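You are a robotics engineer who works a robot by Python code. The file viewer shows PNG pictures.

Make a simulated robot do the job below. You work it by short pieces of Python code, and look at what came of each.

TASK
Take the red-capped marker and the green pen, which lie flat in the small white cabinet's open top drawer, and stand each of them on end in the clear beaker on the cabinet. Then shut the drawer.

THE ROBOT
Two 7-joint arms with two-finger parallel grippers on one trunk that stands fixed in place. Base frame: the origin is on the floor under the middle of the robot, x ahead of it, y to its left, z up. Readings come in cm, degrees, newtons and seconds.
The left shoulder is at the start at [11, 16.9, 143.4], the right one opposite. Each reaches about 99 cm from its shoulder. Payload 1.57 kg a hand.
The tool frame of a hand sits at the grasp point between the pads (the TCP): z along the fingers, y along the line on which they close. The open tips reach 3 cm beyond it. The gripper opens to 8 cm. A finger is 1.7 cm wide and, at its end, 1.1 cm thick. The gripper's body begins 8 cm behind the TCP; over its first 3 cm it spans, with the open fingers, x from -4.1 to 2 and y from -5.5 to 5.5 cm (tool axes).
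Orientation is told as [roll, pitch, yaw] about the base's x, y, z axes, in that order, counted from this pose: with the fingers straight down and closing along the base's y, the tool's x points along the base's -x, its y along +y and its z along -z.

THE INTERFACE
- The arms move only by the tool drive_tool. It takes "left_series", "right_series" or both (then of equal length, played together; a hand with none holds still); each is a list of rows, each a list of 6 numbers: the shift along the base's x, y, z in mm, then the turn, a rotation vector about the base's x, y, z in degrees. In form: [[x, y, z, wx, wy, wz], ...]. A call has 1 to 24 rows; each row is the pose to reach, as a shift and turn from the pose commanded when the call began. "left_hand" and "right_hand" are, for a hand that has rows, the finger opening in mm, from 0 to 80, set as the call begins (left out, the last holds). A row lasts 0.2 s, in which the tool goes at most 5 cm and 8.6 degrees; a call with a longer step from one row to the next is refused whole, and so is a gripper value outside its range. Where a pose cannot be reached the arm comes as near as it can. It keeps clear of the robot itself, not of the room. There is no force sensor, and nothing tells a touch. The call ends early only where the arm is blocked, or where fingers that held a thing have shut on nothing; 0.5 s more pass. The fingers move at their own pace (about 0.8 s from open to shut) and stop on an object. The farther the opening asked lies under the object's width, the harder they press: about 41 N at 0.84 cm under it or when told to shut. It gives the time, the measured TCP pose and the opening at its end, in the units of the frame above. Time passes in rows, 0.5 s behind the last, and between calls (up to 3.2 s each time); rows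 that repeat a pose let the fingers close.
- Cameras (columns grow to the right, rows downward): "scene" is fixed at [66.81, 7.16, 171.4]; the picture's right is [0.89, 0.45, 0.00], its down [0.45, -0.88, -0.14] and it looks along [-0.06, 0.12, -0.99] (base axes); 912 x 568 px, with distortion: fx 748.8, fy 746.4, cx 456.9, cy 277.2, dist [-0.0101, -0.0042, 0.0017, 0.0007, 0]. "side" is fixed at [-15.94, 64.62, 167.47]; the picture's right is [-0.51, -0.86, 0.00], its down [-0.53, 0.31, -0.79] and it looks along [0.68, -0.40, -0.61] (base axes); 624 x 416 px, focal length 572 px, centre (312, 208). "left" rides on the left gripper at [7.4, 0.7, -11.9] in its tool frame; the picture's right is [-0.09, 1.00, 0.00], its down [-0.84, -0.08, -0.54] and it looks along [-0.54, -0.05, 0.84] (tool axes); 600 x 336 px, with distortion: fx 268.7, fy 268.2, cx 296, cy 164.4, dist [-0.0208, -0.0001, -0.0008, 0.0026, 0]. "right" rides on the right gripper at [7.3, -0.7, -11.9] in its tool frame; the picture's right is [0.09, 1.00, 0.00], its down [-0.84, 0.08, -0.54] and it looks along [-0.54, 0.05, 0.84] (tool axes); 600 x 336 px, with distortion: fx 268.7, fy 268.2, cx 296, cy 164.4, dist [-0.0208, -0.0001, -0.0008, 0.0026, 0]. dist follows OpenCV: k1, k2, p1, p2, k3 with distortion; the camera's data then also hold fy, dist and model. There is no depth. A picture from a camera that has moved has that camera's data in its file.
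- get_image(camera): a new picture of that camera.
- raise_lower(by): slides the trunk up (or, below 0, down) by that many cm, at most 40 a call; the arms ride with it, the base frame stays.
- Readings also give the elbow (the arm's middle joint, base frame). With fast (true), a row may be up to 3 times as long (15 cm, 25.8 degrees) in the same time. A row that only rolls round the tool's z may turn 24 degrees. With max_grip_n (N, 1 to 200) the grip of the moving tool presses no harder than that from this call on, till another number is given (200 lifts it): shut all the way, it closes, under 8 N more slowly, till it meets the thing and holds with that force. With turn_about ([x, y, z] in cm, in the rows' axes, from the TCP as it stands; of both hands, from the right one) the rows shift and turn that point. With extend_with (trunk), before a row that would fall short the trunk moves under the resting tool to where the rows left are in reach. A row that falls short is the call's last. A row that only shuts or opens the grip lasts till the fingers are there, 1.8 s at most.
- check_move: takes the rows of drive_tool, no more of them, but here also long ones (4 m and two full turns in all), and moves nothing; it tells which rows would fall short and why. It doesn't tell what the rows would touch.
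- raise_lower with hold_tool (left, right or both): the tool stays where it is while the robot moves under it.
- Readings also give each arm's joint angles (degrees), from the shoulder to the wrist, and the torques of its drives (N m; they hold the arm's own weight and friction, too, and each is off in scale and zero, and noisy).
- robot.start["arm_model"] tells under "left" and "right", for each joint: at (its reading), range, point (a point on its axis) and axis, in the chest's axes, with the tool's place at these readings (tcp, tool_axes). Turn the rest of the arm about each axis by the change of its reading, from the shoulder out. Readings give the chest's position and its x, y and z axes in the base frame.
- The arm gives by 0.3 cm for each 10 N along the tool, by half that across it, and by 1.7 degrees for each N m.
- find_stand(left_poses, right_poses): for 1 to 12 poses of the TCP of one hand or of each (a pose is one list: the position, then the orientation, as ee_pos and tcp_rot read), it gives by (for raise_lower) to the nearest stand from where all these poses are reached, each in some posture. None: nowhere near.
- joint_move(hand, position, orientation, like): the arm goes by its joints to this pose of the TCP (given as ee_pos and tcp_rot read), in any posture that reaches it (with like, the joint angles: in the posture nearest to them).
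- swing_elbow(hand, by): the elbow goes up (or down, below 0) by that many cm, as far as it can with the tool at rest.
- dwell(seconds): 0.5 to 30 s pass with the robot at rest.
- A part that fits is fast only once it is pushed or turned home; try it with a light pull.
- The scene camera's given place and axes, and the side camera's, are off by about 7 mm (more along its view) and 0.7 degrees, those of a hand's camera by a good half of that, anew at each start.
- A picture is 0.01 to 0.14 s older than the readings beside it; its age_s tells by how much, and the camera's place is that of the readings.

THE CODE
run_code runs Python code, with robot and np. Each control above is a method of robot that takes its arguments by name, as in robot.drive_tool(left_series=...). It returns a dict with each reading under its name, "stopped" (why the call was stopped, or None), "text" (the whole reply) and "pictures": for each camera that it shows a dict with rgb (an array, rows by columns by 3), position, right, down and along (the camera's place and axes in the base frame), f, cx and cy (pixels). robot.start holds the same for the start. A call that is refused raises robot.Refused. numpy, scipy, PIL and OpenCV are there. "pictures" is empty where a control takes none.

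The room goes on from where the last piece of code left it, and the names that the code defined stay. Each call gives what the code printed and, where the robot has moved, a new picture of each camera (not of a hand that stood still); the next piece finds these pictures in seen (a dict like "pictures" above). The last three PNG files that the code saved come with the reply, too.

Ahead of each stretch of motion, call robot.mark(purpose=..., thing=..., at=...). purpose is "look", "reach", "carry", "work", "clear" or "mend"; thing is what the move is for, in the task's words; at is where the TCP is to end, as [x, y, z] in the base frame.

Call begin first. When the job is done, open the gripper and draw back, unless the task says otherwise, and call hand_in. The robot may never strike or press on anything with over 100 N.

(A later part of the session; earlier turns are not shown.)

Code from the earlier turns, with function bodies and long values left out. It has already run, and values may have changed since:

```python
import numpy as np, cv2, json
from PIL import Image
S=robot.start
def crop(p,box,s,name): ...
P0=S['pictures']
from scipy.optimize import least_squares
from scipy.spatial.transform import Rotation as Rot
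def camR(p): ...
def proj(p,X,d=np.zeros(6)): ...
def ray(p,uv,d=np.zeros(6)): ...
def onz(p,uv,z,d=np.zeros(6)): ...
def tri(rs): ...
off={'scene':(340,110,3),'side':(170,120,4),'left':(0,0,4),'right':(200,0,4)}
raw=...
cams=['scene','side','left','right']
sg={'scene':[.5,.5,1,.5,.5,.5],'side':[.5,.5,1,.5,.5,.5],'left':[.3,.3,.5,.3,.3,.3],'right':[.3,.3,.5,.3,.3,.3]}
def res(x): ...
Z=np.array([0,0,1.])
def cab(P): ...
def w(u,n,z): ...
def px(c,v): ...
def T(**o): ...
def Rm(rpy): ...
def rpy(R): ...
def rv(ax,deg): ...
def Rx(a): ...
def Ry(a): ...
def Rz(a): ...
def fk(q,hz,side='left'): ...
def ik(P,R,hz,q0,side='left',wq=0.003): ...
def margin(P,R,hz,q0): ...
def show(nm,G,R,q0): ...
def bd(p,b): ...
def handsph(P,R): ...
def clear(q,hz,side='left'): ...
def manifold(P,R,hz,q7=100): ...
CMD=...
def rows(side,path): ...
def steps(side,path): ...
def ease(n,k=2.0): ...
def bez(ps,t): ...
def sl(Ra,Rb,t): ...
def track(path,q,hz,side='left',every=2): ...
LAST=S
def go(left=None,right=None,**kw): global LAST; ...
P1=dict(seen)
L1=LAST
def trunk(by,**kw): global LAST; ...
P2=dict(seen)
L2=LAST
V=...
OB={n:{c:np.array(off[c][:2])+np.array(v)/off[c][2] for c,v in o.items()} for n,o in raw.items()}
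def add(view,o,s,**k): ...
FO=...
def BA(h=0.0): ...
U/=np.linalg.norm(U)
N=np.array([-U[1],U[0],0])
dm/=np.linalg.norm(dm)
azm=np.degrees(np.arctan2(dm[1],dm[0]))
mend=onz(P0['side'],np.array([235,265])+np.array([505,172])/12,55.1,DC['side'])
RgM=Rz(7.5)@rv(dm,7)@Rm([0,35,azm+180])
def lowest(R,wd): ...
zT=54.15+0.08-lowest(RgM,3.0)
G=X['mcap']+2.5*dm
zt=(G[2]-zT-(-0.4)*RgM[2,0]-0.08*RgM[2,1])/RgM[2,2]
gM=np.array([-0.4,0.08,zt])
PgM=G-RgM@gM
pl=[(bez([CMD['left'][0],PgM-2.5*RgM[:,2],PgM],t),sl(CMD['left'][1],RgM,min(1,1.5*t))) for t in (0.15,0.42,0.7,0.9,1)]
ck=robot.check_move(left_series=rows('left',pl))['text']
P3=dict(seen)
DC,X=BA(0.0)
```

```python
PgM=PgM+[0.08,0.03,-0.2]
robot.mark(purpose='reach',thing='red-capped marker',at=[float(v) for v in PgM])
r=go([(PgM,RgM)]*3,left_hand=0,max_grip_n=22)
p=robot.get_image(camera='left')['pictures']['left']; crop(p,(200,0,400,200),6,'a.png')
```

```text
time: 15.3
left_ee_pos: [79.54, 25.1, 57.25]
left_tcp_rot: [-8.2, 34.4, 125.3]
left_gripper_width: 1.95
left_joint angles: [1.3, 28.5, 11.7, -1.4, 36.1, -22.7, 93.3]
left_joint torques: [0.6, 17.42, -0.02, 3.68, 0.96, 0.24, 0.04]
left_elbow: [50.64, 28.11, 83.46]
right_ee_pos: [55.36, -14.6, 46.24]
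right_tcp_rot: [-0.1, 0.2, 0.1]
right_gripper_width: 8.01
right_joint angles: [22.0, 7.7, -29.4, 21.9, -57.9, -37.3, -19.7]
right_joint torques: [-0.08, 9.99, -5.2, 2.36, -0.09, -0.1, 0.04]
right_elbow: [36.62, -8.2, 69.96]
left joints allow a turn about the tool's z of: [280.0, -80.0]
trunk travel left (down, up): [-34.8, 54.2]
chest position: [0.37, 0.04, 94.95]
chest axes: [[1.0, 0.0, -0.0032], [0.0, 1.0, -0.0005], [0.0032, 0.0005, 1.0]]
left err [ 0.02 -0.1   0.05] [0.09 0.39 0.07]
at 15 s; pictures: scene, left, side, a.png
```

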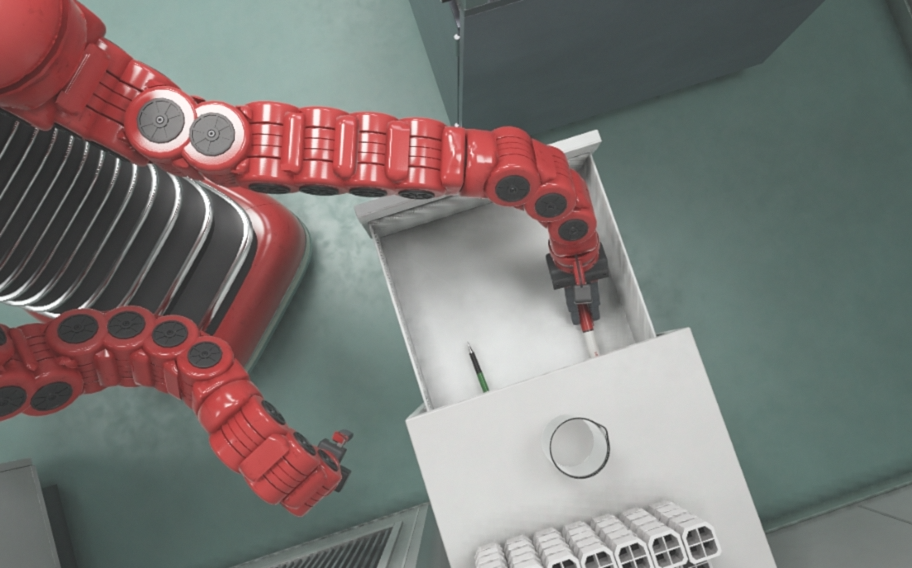

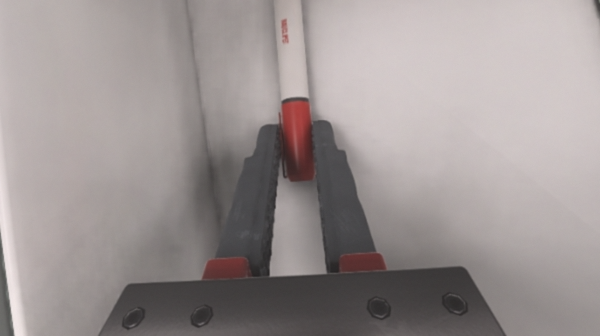

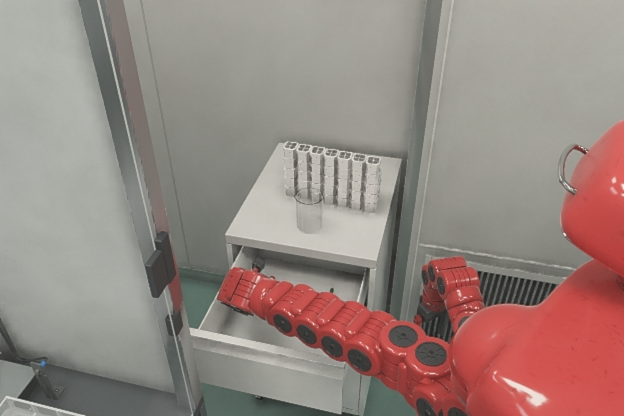

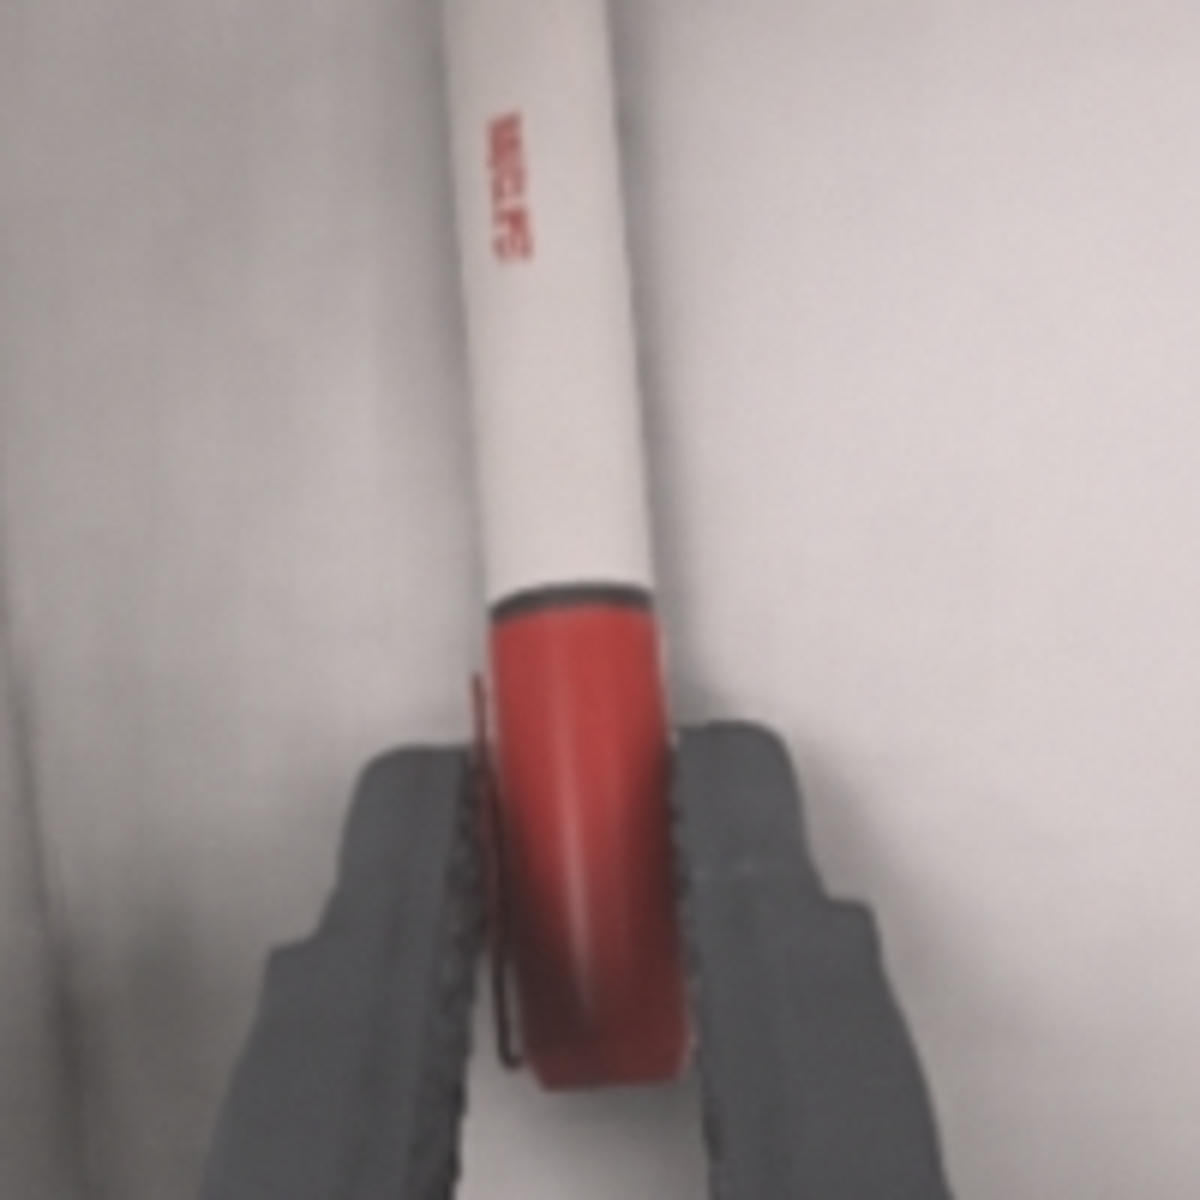

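```python
P4=dict(seen); L4=LAST
def pose(L=None): L=L or LAST; return np.array(L['left_ee_pos']),Rm(L['left_tcp_rot'])
Pm,Rr=pose()
a=onz(P4['left'],(200+610/6,1087/6),54.97,DC['left']); b=onz(P4['left'],(200+573/6,612/6),54.97,DC['left'])
topM=Rr.T@(a-Pm); dM=Rr.T@(b-a); print(np.linalg.norm(dM)); dM/=np.linalg.norm(dM); LM=13.6; footM=topM+LM*dM
print(topM,dM,footM,cab(Pm+Rr@footM))
BC=X['rim'].copy()
for b in (20,24,28):
  for nm,foot,lean in (('above',np.r_[BC[:2],84.5],0),('in',np.r_[BC[:2],72.9],0),('lean',np.r_[BC[:2],72.9],9)):
    R=Rm([0,-55+lean,-12]); P=foot-R@footM
    print(b,nm,P,margin(P,R,134.8-b,np.array([-15,30,10,5,10,-25,0.]))[7].round(1))
W1=PgM+np.array([0,0,9.0])+9.0*N-2.5*U
pl=[(bez([PgM,PgM+[0,0,3]+1.2*N-0.5*U,W1],t),RgM) for t in ease(8,2.5)]
q=track(pl,LAST['left_joint angles'],94.95); print(cab(W1+RgM@footM))
print(robot.check_move(left_series=rows('left',pl))['text'])
```

```text
4.78855878739412
[-2.46  0.07  1.08] [ 0.82 -0.    0.57] [8.72 0.03 8.82] [28.82 -5.02 54.97]
20 above [81.24  6.75 96.7 ] 11.4
20 in [81.24  6.75 85.1 ] 10.2
20 lean [83.13  6.35 85.3 ] 6.4
24 above [81.24  6.75 96.7 ] 11.2
24 in [81.24  6.75 85.1 ] 10.9
24 lean [83.13  6.35 85.3 ] 6.8
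28 above [81.24  6.75 96.7 ] 10.8
28 in [81.24  6.75 85.1 ] 11.2
28 lean [83.13  6.35 85.3 ] 7.0
0 [29.7  7.3 57.4] [  4.  28.  10.  -1.  36. -23.  94.] 0.01 [(5.5, 'front', 12), (1.4, 'sideB', 0)]
2 [29.2  8.7 59.4] [ -7.  30.  18.  -3.  35. -23.  88.] 0.01 [(5.8, 'front', 12), (2.5, 'sideB', 0)]
4 [28.3 11.9 62.7] [-17.  33.  28.  -4.  28. -24.  82.] 0.01 [(6.9, 'front', 12), (5.3, 'sideB', 0)]
6 [27.3 15.7 65.8] [-26.  35.  36.  -3.  22. -27.  80.] 0.0 [(9.3, 'front', 12), (3.4, 'front', 3)]
7 [27.2 16.2 66.2] [-25.  37.  36.  -4.  16. -26.  78.] 0.13 [(9.7, 'front', 12), (3.2, 'front', 3)]
[26.38  4.05 63.99]
every row is in reach
at 15 s; pictures: scene, side
```

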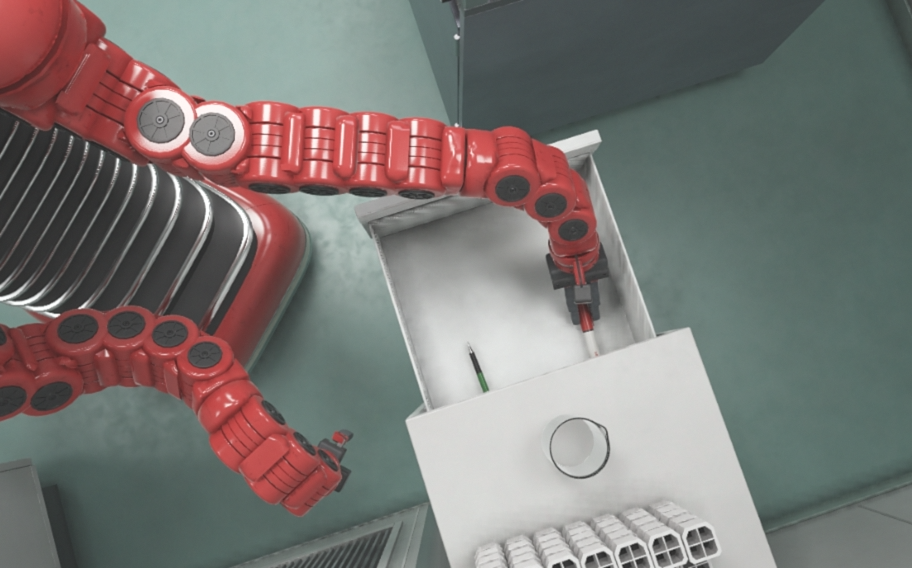

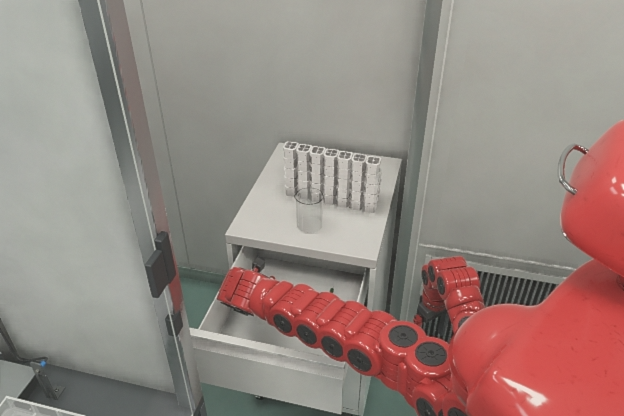

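```python
W1=PgM+np.array([0,0,10.0])+8.5*N-1.5*U
pl=[(bez([PgM,PgM+[0,0,3]+1.2*N-0.5*U,W1],t),RgM) for t in ease(8,2.5)]
ck=robot.check_move(left_series=rows('left',pl))['text']; print(ck)
if ck.startswith('every'):
    robot.mark(purpose='carry',thing='red-capped marker',at=[float(v) for v in W1])
    r=go(pl)
    p=robot.get_image(camera='left')['pictures']['left']; crop(p,(200,0,400,200),6,'a.png')
```

```text
every row is in reach
time: 17.3
left_ee_pos: [72.4, 30.2, 67.4]
left_tcp_rot: [-8.4, 34.5, 125.4]
left_gripper_width: 1.95
left_joint angles: [-26.6, 31.2, 35.5, 1.4, 31.8, -30.8, 86.1]
left_joint torques: [0.54, 10.57, -1.08, 4.19, 1.09, 0.12, 0.03]
left_elbow: [45.17, 27.67, 89.52]
right_ee_pos: [55.24, -14.56, 46.3]
right_tcp_rot: [-0.1, 0.2, 0.0]
right_gripper_width: 8.01
right_joint angles: [21.6, 7.8, -29.1, 22.0, -57.5, -37.4, -19.7]
right_joint torques: [-0.36, 10.09, -5.4, 2.07, -0.04, -0.11, 0.02]
right_elbow: [36.69, -8.32, 69.95]
left joints allow a turn about the tool's z of: [290.0, -90.0]
trunk travel left (down, up): [-34.8, 54.2]
chest position: [0.3, 0.06, 94.76]
chest axes: [[1.0, 0.0, -0.0031], [0.0, 1.0, -0.0005], [0.0031, 0.0005, 1.0]]
left err [-0.06  0.04  0.2 ] [0.11 0.2  0.28]
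at 17 s; pictures: scene, left, side, a.png
```

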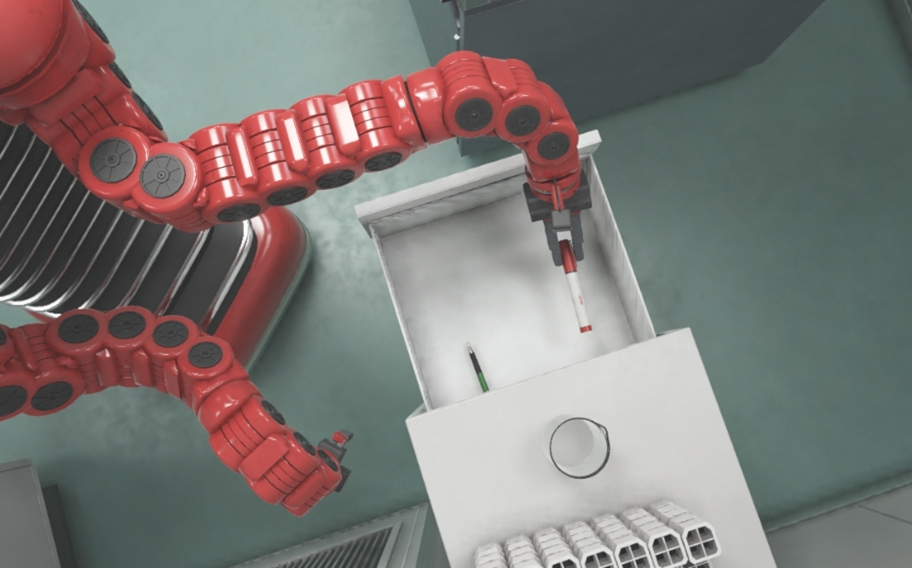

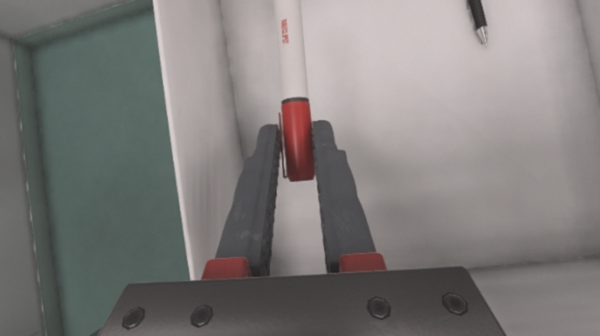

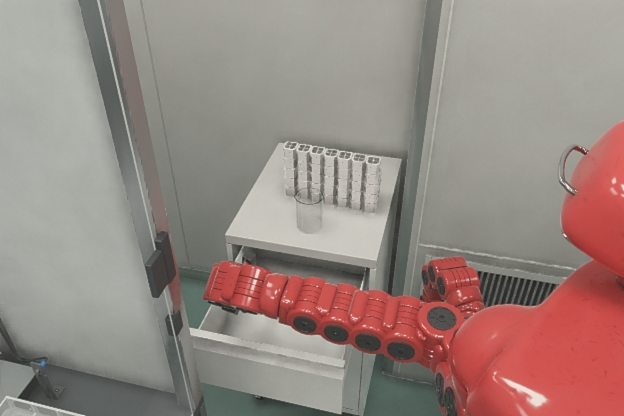

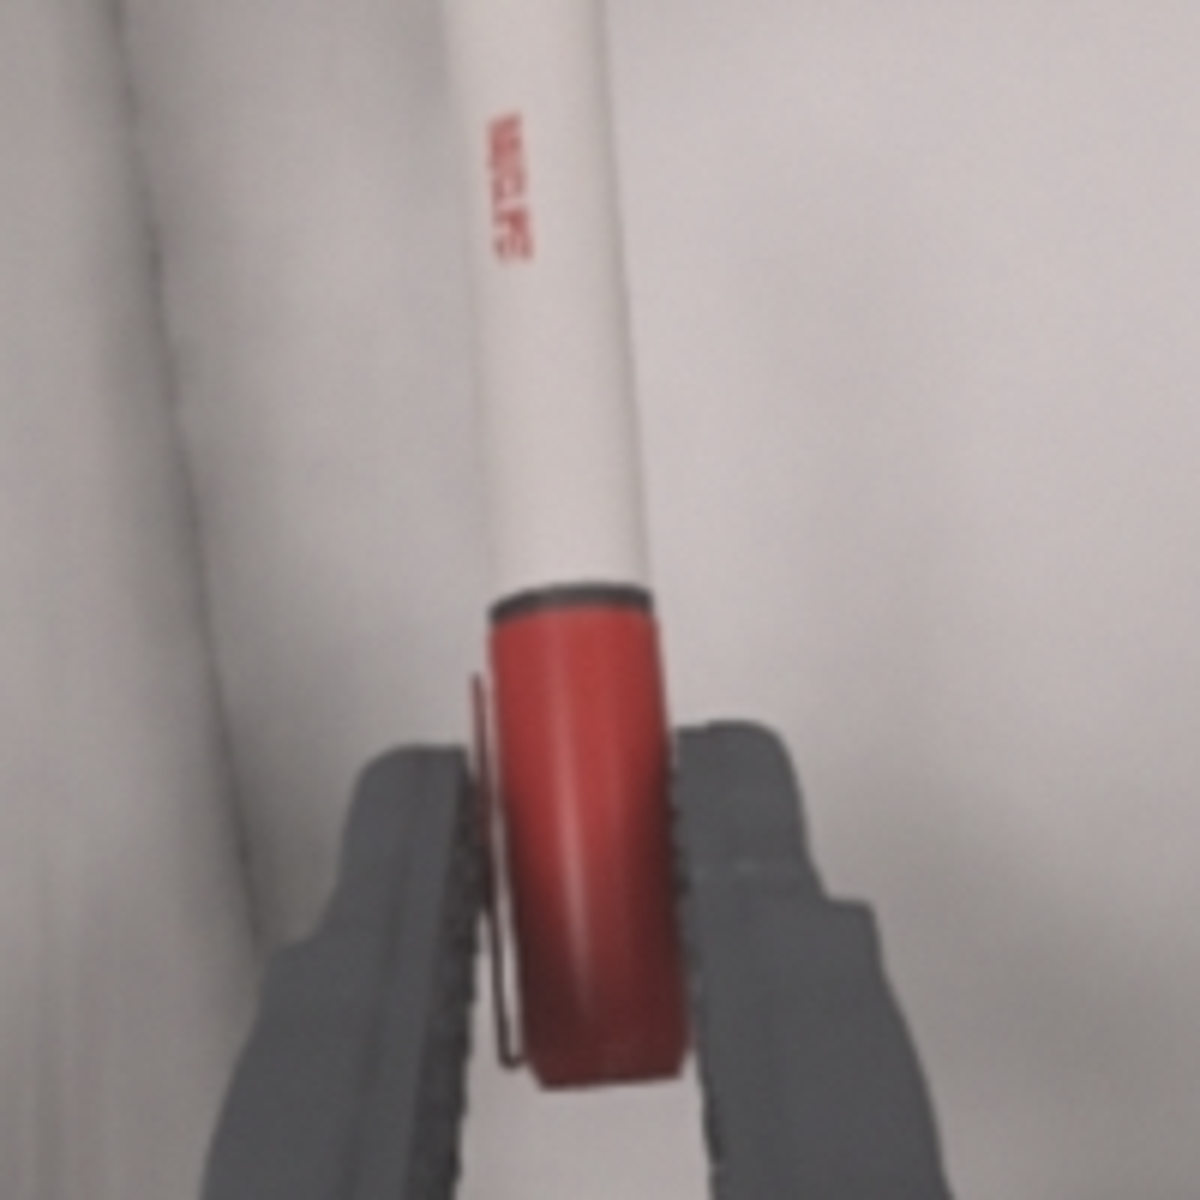

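```python
P5=dict(seen); L5=LAST
robot.mark(purpose='carry',thing='red-capped marker',at=[72.4,30.2,85.4])
r=trunk(18)
Pm,Rr=pose()
sc=robot.get_image(camera='scene')['pictures']['scene']; sd=robot.get_image(camera='side')['pictures']['side']
print(proj(sc,np.array([Pm+Rr@topM,Pm+Rr@footM]),DC['scene']),proj(sd,np.array([Pm+Rr@topM,Pm+Rr@footM]),DC['side']))
crop(sc,(560,190,660,340),8,'a.png'); crop(sc,(525,395,625,495),10,'b.png'); crop(P5['side'],(280,175,340,245),14,'c.png')
```

```text
time: 19.9
left_ee_pos: [72.39, 30.5, 85.28]
left_tcp_rot: [-8.3, 34.4, 125.3]
left_gripper_width: 1.95
left_joint angles: [-26.6, 31.4, 35.5, 1.3, 31.2, -30.8, 85.9]
left_joint torques: [-0.15, 10.49, -1.13, 3.56, 1.09, 0.24, 0.06]
left_elbow: [45.27, 27.77, 107.57]
right_ee_pos: [55.24, -14.55, 64.27]
right_tcp_rot: [-0.1, 0.2, 0.1]
right_gripper_width: 8.01
right_joint angles: [22.6, 7.7, -30.0, 21.8, -58.9, -37.2, -20.0]
right_joint torques: [-0.69, 9.86, -5.13, 1.97, -0.16, -0.07, 0.03]
right_elbow: [36.77, -8.05, 88.04]
trunk travel left (down, up): [-52.8, 36.2]
chest position: [0.38, 0.06, 112.76]
chest axes: [[1.0, 0.0, -0.0032], [0.0, 1.0, -0.0005], [0.0032, 0.0005, 1.0]]
[[585.4  211.01]
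 [614.02 321.11]] [[236.56 255.64]
 [261.26 218.71]]
at 20 s; pictures: scene, right, left, side, a.png, b.png, c.png
```

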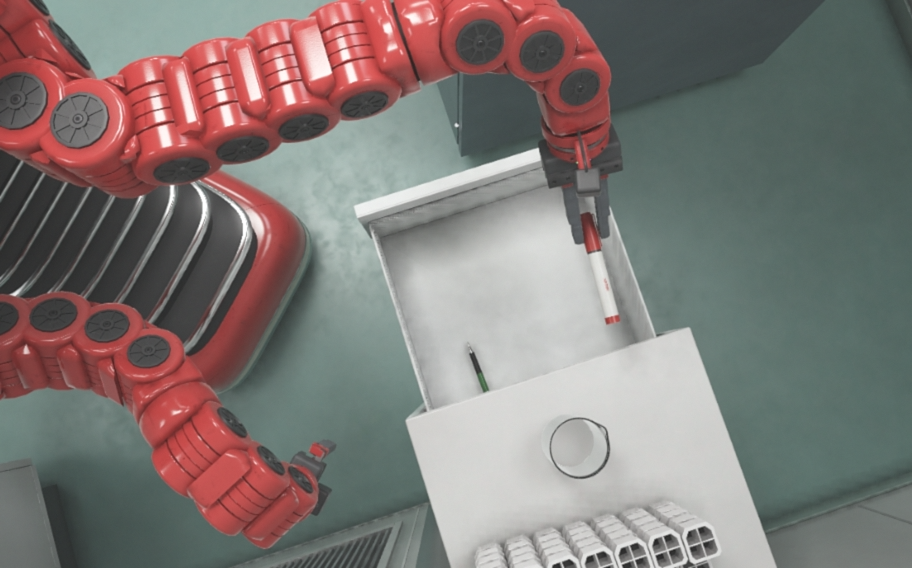

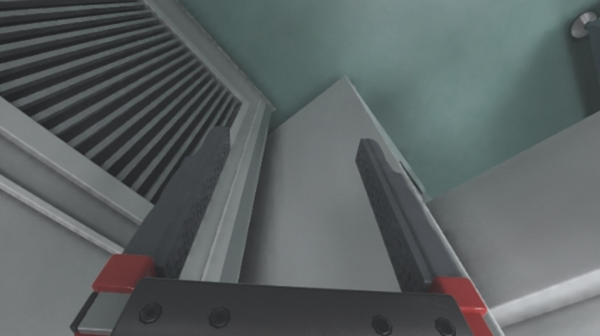

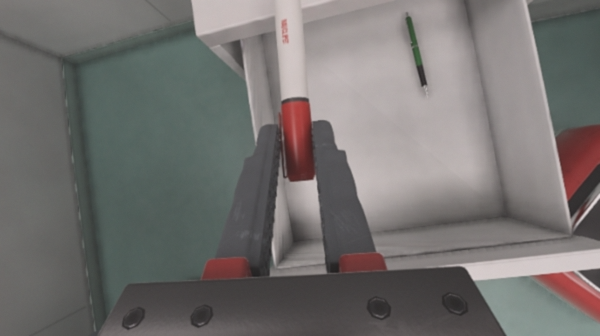

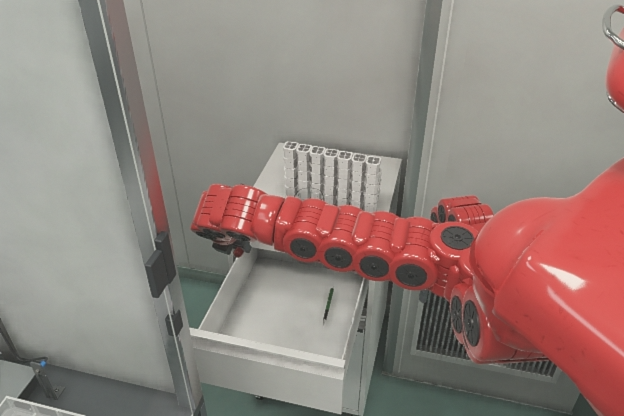

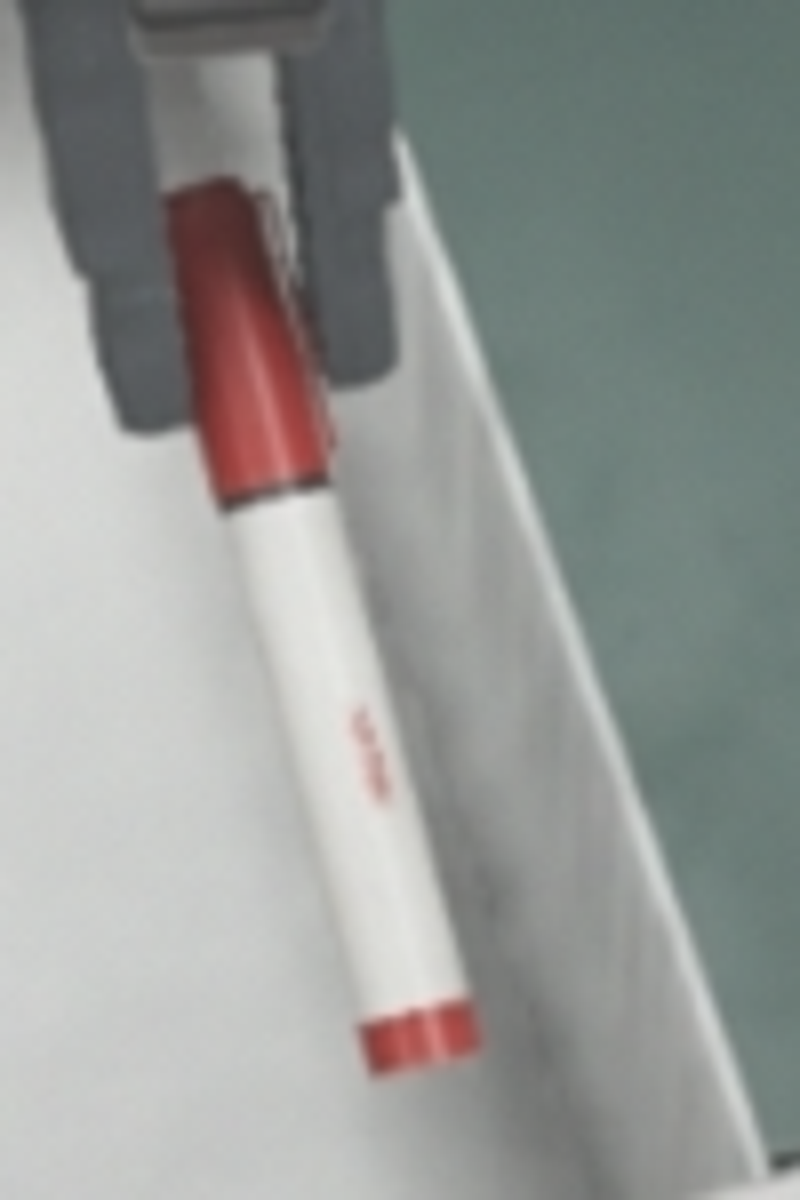

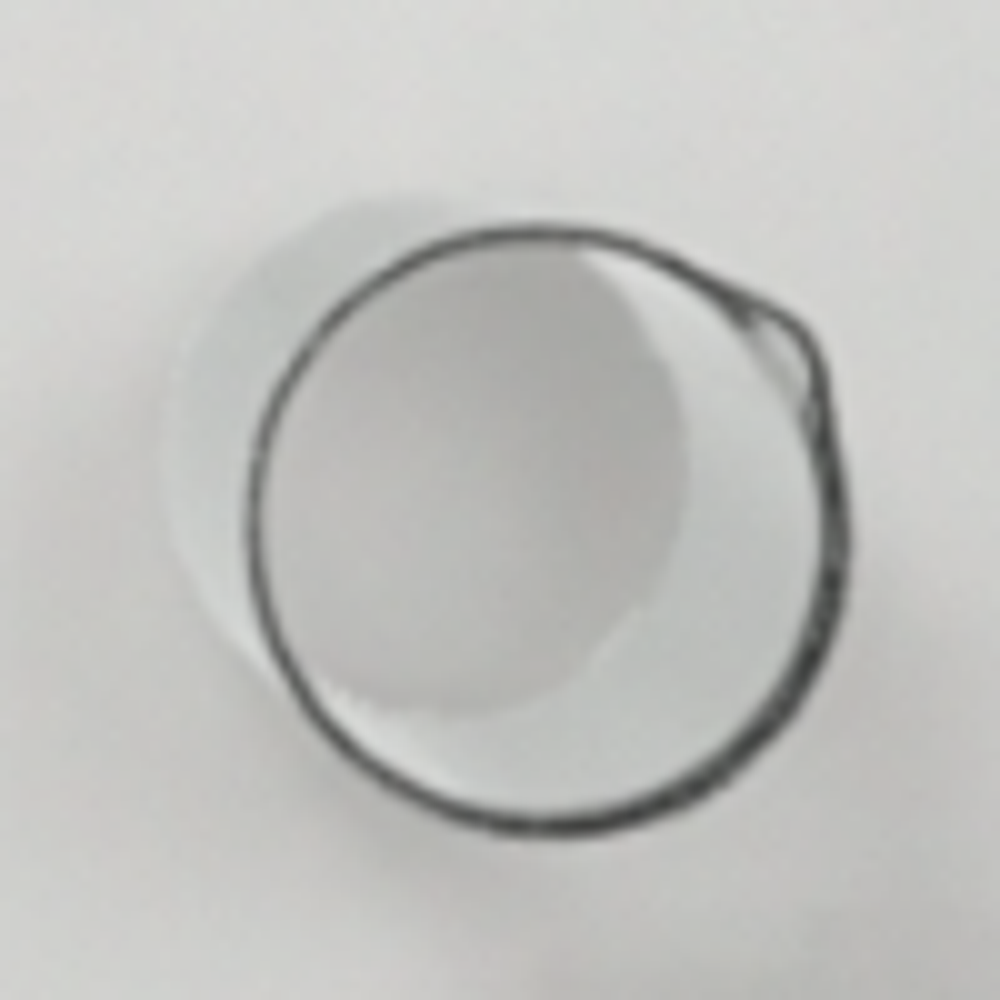

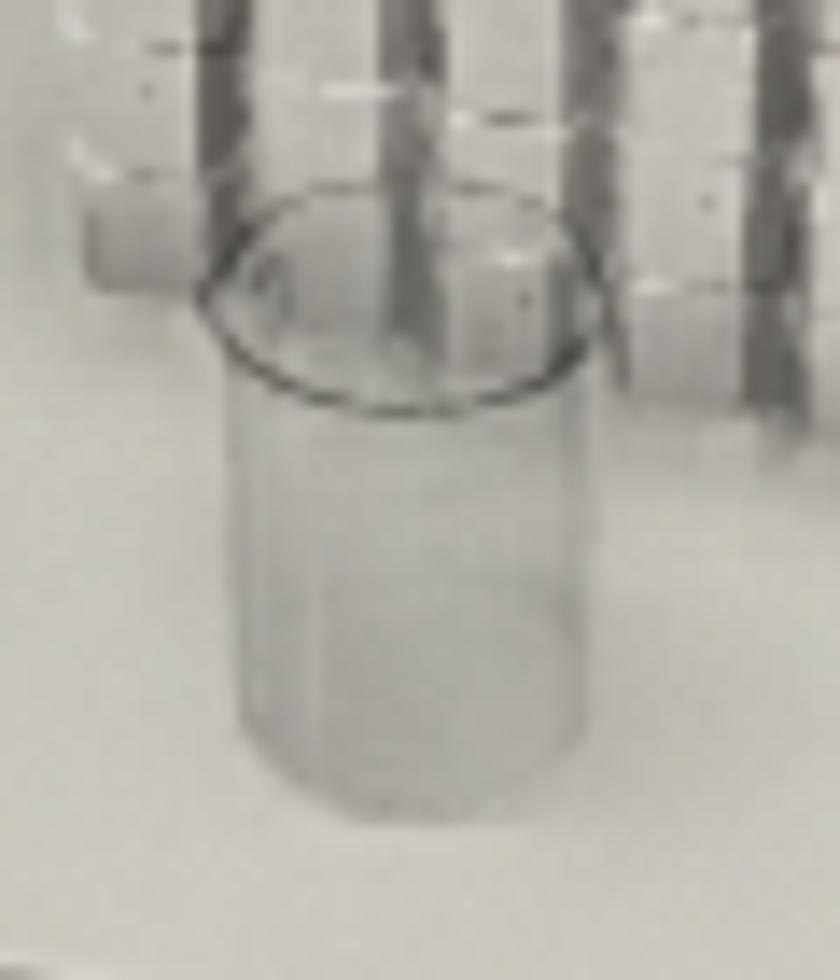

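```python
P6=dict(seen); L6=LAST
print(onz(sc,(525+54.5,395+53.0),81.9,DC['scene']),onz(sc,(525+42.6,395+45.5),72.7,DC['scene']),BC)
AZ=-14
Rab=Rm([0,-55,AZ]); Pab=np.r_[BC[:2],84.8]-Rab@footM
Pc,Rc=CMD['left']; print(np.degrees(Rot.from_matrix(Rab@Rc.T).magnitude()))
n=21
pl=[(bez([Pc,(Pc+Pab)/2+[-2,0,6],Pab],t),sl(Rc,Rab,t)) for t in ease(n)]
print(steps('left',pl)); q=track(pl,LAST['left_joint angles'],112.76)
print([cab(p+r@footM).round(1).tolist() for p,r in pl])
print(robot.check_move(left_series=rows('left',pl))['text'])
```

```text
[83.41  6.26 81.9 ] [83.37  6.27 72.7 ] [83.42  6.32 81.88]
150.01801877672716
(np.float64(1.7191448536930924), np.float64(7.895685198775128))
0 [28.2 15.7 85.6] [-26.  31.  35.   1.  31. -31.  85.] 0.0 [(12.3, 'unit', 10), (20.7, 'front', 6)]
2 [27.  13.9 87.6] [-30.  27.  36.   6.  42. -33.  84.] 0.04 [(14.8, 'unit', 10), (22.4, 'beaker', 6)]
4 [25.7 11.6 89.7] [-30.  24.  36.  11.  50. -34.  82.] 0.0 [(17.2, 'unit', 10), (21.2, 'beaker', 6)]
6 [24.5  9.4 91.6] [-29.  22.  35.  14.  52. -34.  78.] 0.0 [(19.7, 'unit', 10), (20.2, 'beaker', 6)]
8 [23.3  7.  93.1] [-27.  21.  33.  16.  51. -34.  71.] 0.0 [(21.9, 'unit', 9), (19.5, 'beaker', 6)]
10 [22.2  4.6 94.4] [-26.  21.  31.  18.  47. -34.  62.] 0.0 [(23.6, 'unit', 8), (18.8, 'beaker', 6)]
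12 [21.1  2.1 95.5] [-26.  20.  29.  19.  44. -33.  51.] 0.0 [(23.7, 'front', 6), (18.2, 'beaker', 6)]
14 [20.2 -0.4 96.2] [-27.  20.  27.  20.  40. -32.  38.] 0.0 [(23.3, 'front', 6), (17.6, 'beaker', 6)]
16 [19.2 -3.  96.7] [-28.  20.  26.  20.  37. -31.  24.] 0.0 [(23.0, 'front', 6), (17.0, 'beaker', 6)]
18 [18.4 -5.7 97. ] [-29.  20.  24.  20.  35. -29.   8.] 0.0 [(22.9, 'front', 6), (16.4, 'beaker', 6)]
20 [18. -7. 97.] [-29.  20.  23.  19.  34. -28.  -0.] 0.0 [(22.9, 'front', 6), (16.2, 'beaker', 6)]
[[27.2, 3.6, 83.2], [26.0, 3.0, 83.8], [24.5, 2.2, 84.4], [23.1, 1.4, 84.8], [21.8, 0.8, 85.2], [20.7, 0.2, 85.4], [19.7, -0.4, 85.6], [18.8, -0.9, 85.6], [18.1, -1.4, 85.6], [17.5, -1.8, 85.6], [17.1, -2.3, 85.5], [16.8, -2.8, 85.4], [16.7, -3.3, 85.3], [16.8, -3.9, 85.1], [16.9, -4.5, 85.0], [17.2, -5.2, 84.9], [17.6, -6.0, 84.8], [18.0, -6.9, 84.8], [18.5, -7.8, 84.8], [19.0, -8.6, 84.8], [19.1, -8.9, 84.8]]
every row is in reach
at 20 s; pictures: scene, side
```

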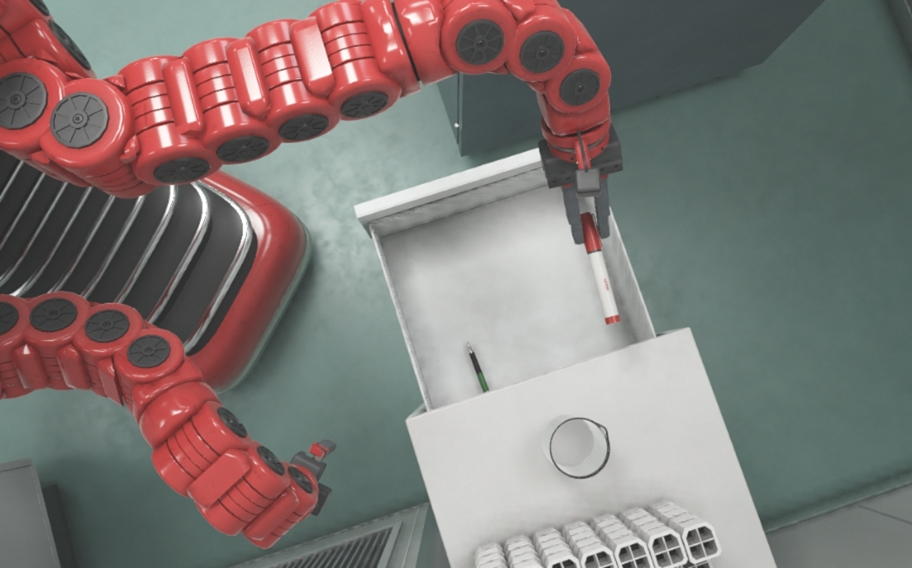

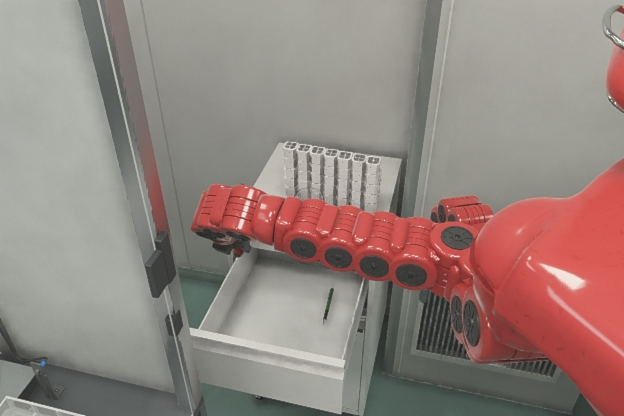

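```python
robot.mark(purpose='carry',thing='red-capped marker',at=[float(v) for v in Pab])
r=go(pl)
def overlay(cam,pts,box,s,name,circ=True):
    p=robot.get_image(camera=cam)['pictures'][cam]
    im=np.array(Image.fromarray(p['rgb']).crop(box).resize(((box[2]-box[0])*s,(box[3]-box[1])*s),Image.BICUBIC))
    L=list(pts)
    if circ: L+=[np.r_[BC[:2]+3.4*np.array([np.cos(a),np.sin(a)]),z] for a in np.linspace(0,2*np.pi,16,endpoint=False) for z in (81.9,72.5)]
    for Q in L:
        u=(proj(p,Q,DC[cam])-box[:2])*s
        if np.abs(u).max()<1e4: cv2.circle(im,(int(u[0]),int(u[1])),3,(0,0,255),-1)
    Image.fromarray(im).save(name)
Pm,Rr=pose(); ax=[Pm+Rr@(topM+dM*l) for l in (0,4.8,9,13.6)]
overlay('left',ax,(150,0,450,200),4,'a.png'); overlay('scene',ax,(500,380,680,520),6,'b.png'); overlay('side',ax,(260,110,380,250),7,'c.png')
```

```text
time: 24.6
left_ee_pos: [81.14, 6.59, 96.93]
left_tcp_rot: [-0.1, -55.0, -14.0]
left_gripper_width: 1.95
left_joint angles: [-25.9, 19.6, 20.8, 20.1, 31.9, -28.7, 1.1]
left_joint torques: [0.61, 15.34, 2.35, 3.58, 0.06, 0.81, 0.02]
left_elbow: [46.25, 15.26, 99.24]
right_ee_pos: [55.22, -14.59, 64.32]
right_tcp_rot: [-0.1, 0.2, 0.1]
right_gripper_width: 8.01
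right_joint angles: [22.8, 7.7, -30.1, 21.7, -59.1, -37.1, -20.0]
right_joint torques: [0.05, 9.85, -5.22, 2.33, -0.06, -0.05, 0.03]
right_elbow: [36.67, -8.03, 88.2]
left joints allow a turn about the tool's z of: [170.0, -180.0]
trunk travel left (down, up): [-52.8, 36.2]
chest position: [0.4, 0.03, 112.88]
chest axes: [[1.0, 0.0, -0.003], [0.0, 1.0, -0.0001], [0.003, 0.0001, 1.0]]
left err [-0.11 -0.24 -0.07] [-0.06  0.01 -0.08]
at 25 s; pictures: scene, left, side, a.png, b.png, c.png
```

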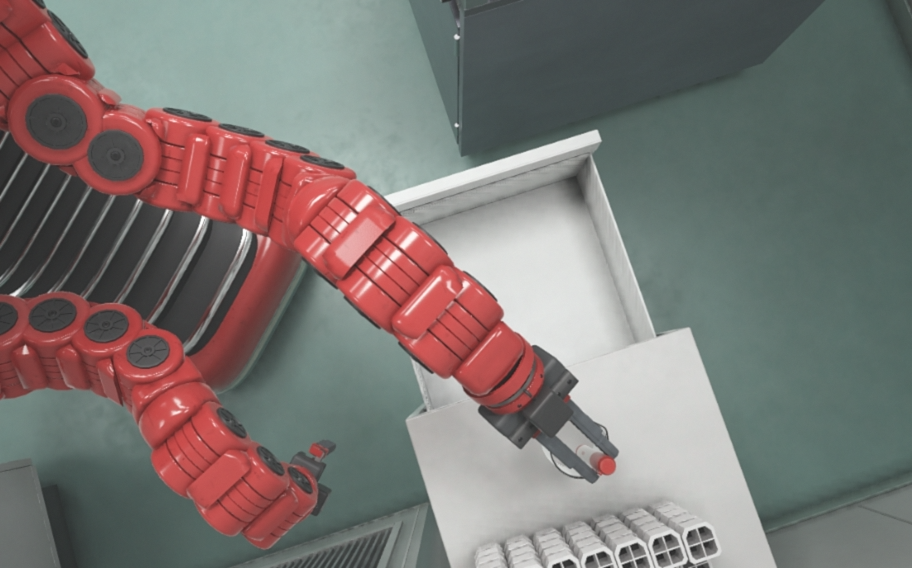

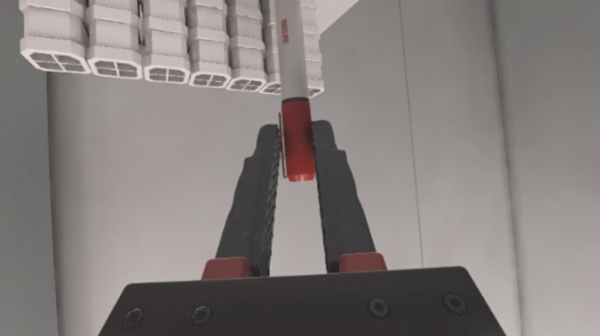

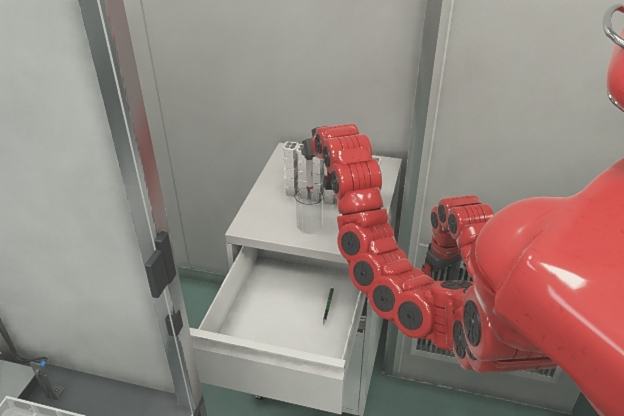

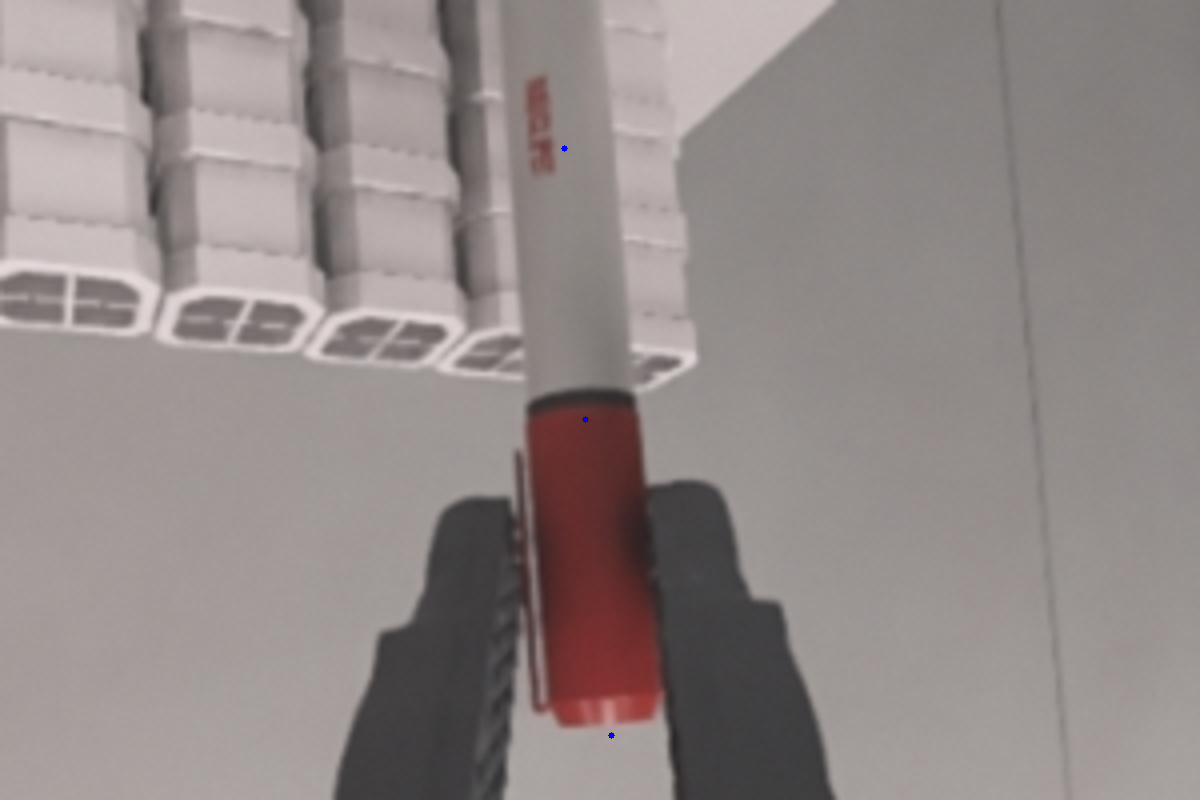

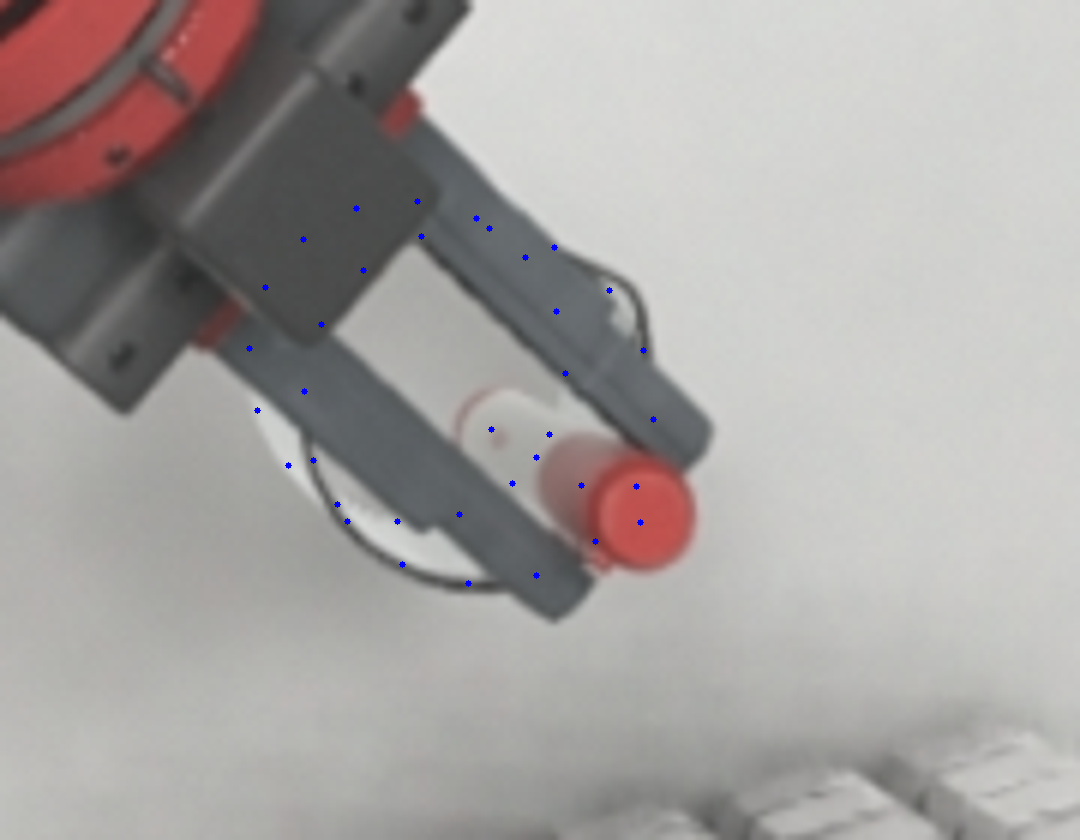

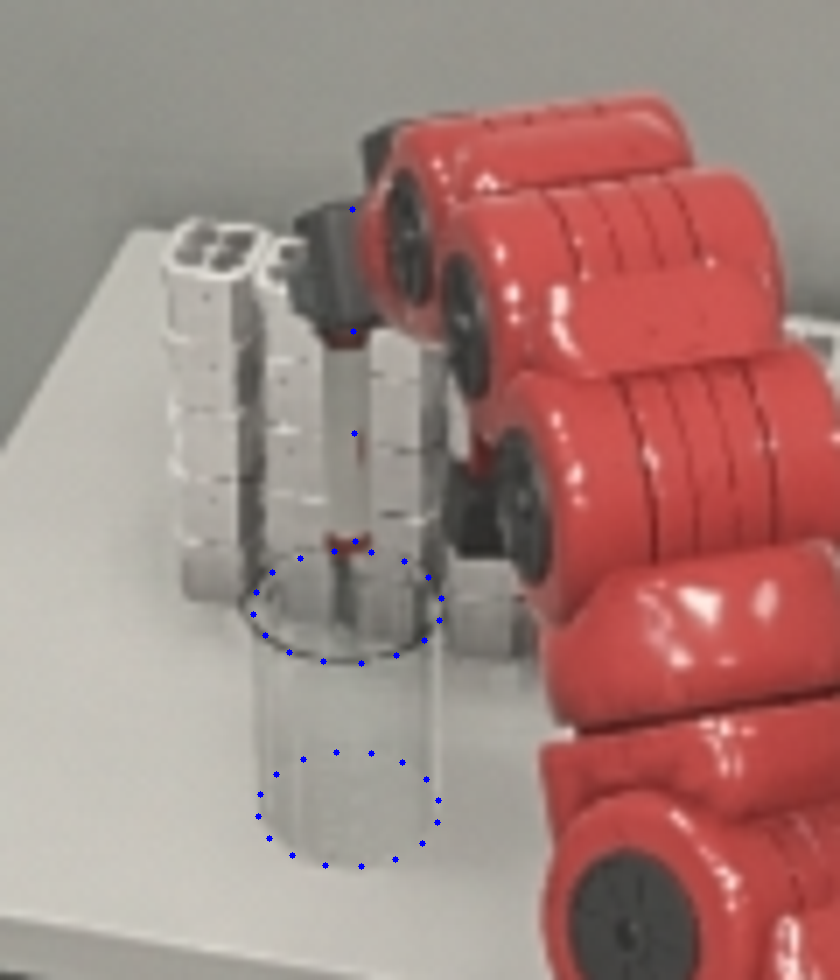

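```python
P7=dict(seen); L7=LAST
footM=footM+0.13*dM; topM=topM+0.13*dM
fw=np.array([np.cos(np.radians(AZ)),np.sin(np.radians(AZ)),0]); lf=np.cross(Z,fw)
f0=CMD['left'][0]+CMD['left'][1]@footM; f1=np.r_[BC[:2],73.05]
pl=[]
for t in ease(10,3):
    R=Rm([0,-55+10*t,AZ]); pl.append((f0+(f1-f0)*t-R@footM,R))
Pe,Re=pl[-1]; print('finger corner',Pe+Re@[.8,0,3],Pe+Re@[-.8,0,3]); q=track(pl,LAST['left_joint angles'],112.8,every=4)
ck=robot.check_move(left_series=rows('left',pl))['text']; print(ck)
if ck.startswith('every') and (Pe+Re@[.8,0,3])[2]>82.3:
    robot.mark(purpose='carry',thing='red-capped marker',at=[float(v) for v in Pe])
    r=go(pl)
    Pm,Rr=pose(); ax=[Pm+Rr@(topM+dM*l) for l in (0,4.8,9,13.6)]
    overlay('left',ax,(150,0,450,200),4,'a.png'); overlay('scene',ax,(500,380,680,520),6,'b.png'); overlay('side',ax,(260,110,380,250),7,'c.png')
```

```text
finger corner [84.87  5.93 82.89] [85.97  5.65 84.02]
0 [18.  -7.  96.7] [-26.  20.  21.  20.  32. -28.   0.] 0.0 [(22.5, 'front', 6), (15.9, 'beaker', 6)]
4 [18.5 -7.9 91.3] [-28.  20.  20.  17.  29. -27.  -4.] 0.0 [(21.9, 'beaker', 12), (10.8, 'beaker', 6)]
8 [19.  -8.8 85.9] [-29.  21.  18.  13.  25. -25.  -8.] 0.0 [(17.1, 'beaker', 12), (5.6, 'beaker', 6)]
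9 [19.1 -8.9 85.6] [-29.  21.  18.  13.  25. -25.  -8.] 0.0 [(16.9, 'beaker', 12), (5.3, 'beaker', 6)]
every row is in reach
time: 26.8
left_ee_pos: [83.32, 5.94, 85.78]
left_tcp_rot: [0.0, -44.9, -14.2]
left_gripper_width: 1.95
left_joint angles: [-28.8, 20.7, 18.0, 13.8, 24.7, -25.3, -7.3]
left_joint torques: [-0.2, 9.67, 1.82, 3.38, 0.12, -0.64, -0.01]
left_elbow: [47.65, 12.54, 97.42]
right_ee_pos: [55.31, -14.65, 64.32]
right_tcp_rot: [-0.1, 0.1, 0.1]
right_gripper_width: 8.01
right_joint angles: [22.8, 7.6, -30.1, 21.8, -59.2, -37.1, -20.0]
right_joint torques: [0.58, 9.97, -5.4, 2.15, -0.09, -0.04, 0.05]
right_elbow: [36.67, -8.03, 88.2]
left joints allow a turn about the tool's z of: [160.0, -210.0]
trunk travel left (down, up): [-52.8, 36.2]
chest position: [0.4, 0.01, 112.89]
chest axes: [[1.0, 0.0, -0.003], [0.0, 1.0, 0.0001], [0.003, -0.0001, 1.0]]
left err [-0.04 -0.36  0.2 ] [ 0.02  0.1  -0.2 ]
at 27 s; pictures: scene, left, side, a.png, b.png, c.png
```

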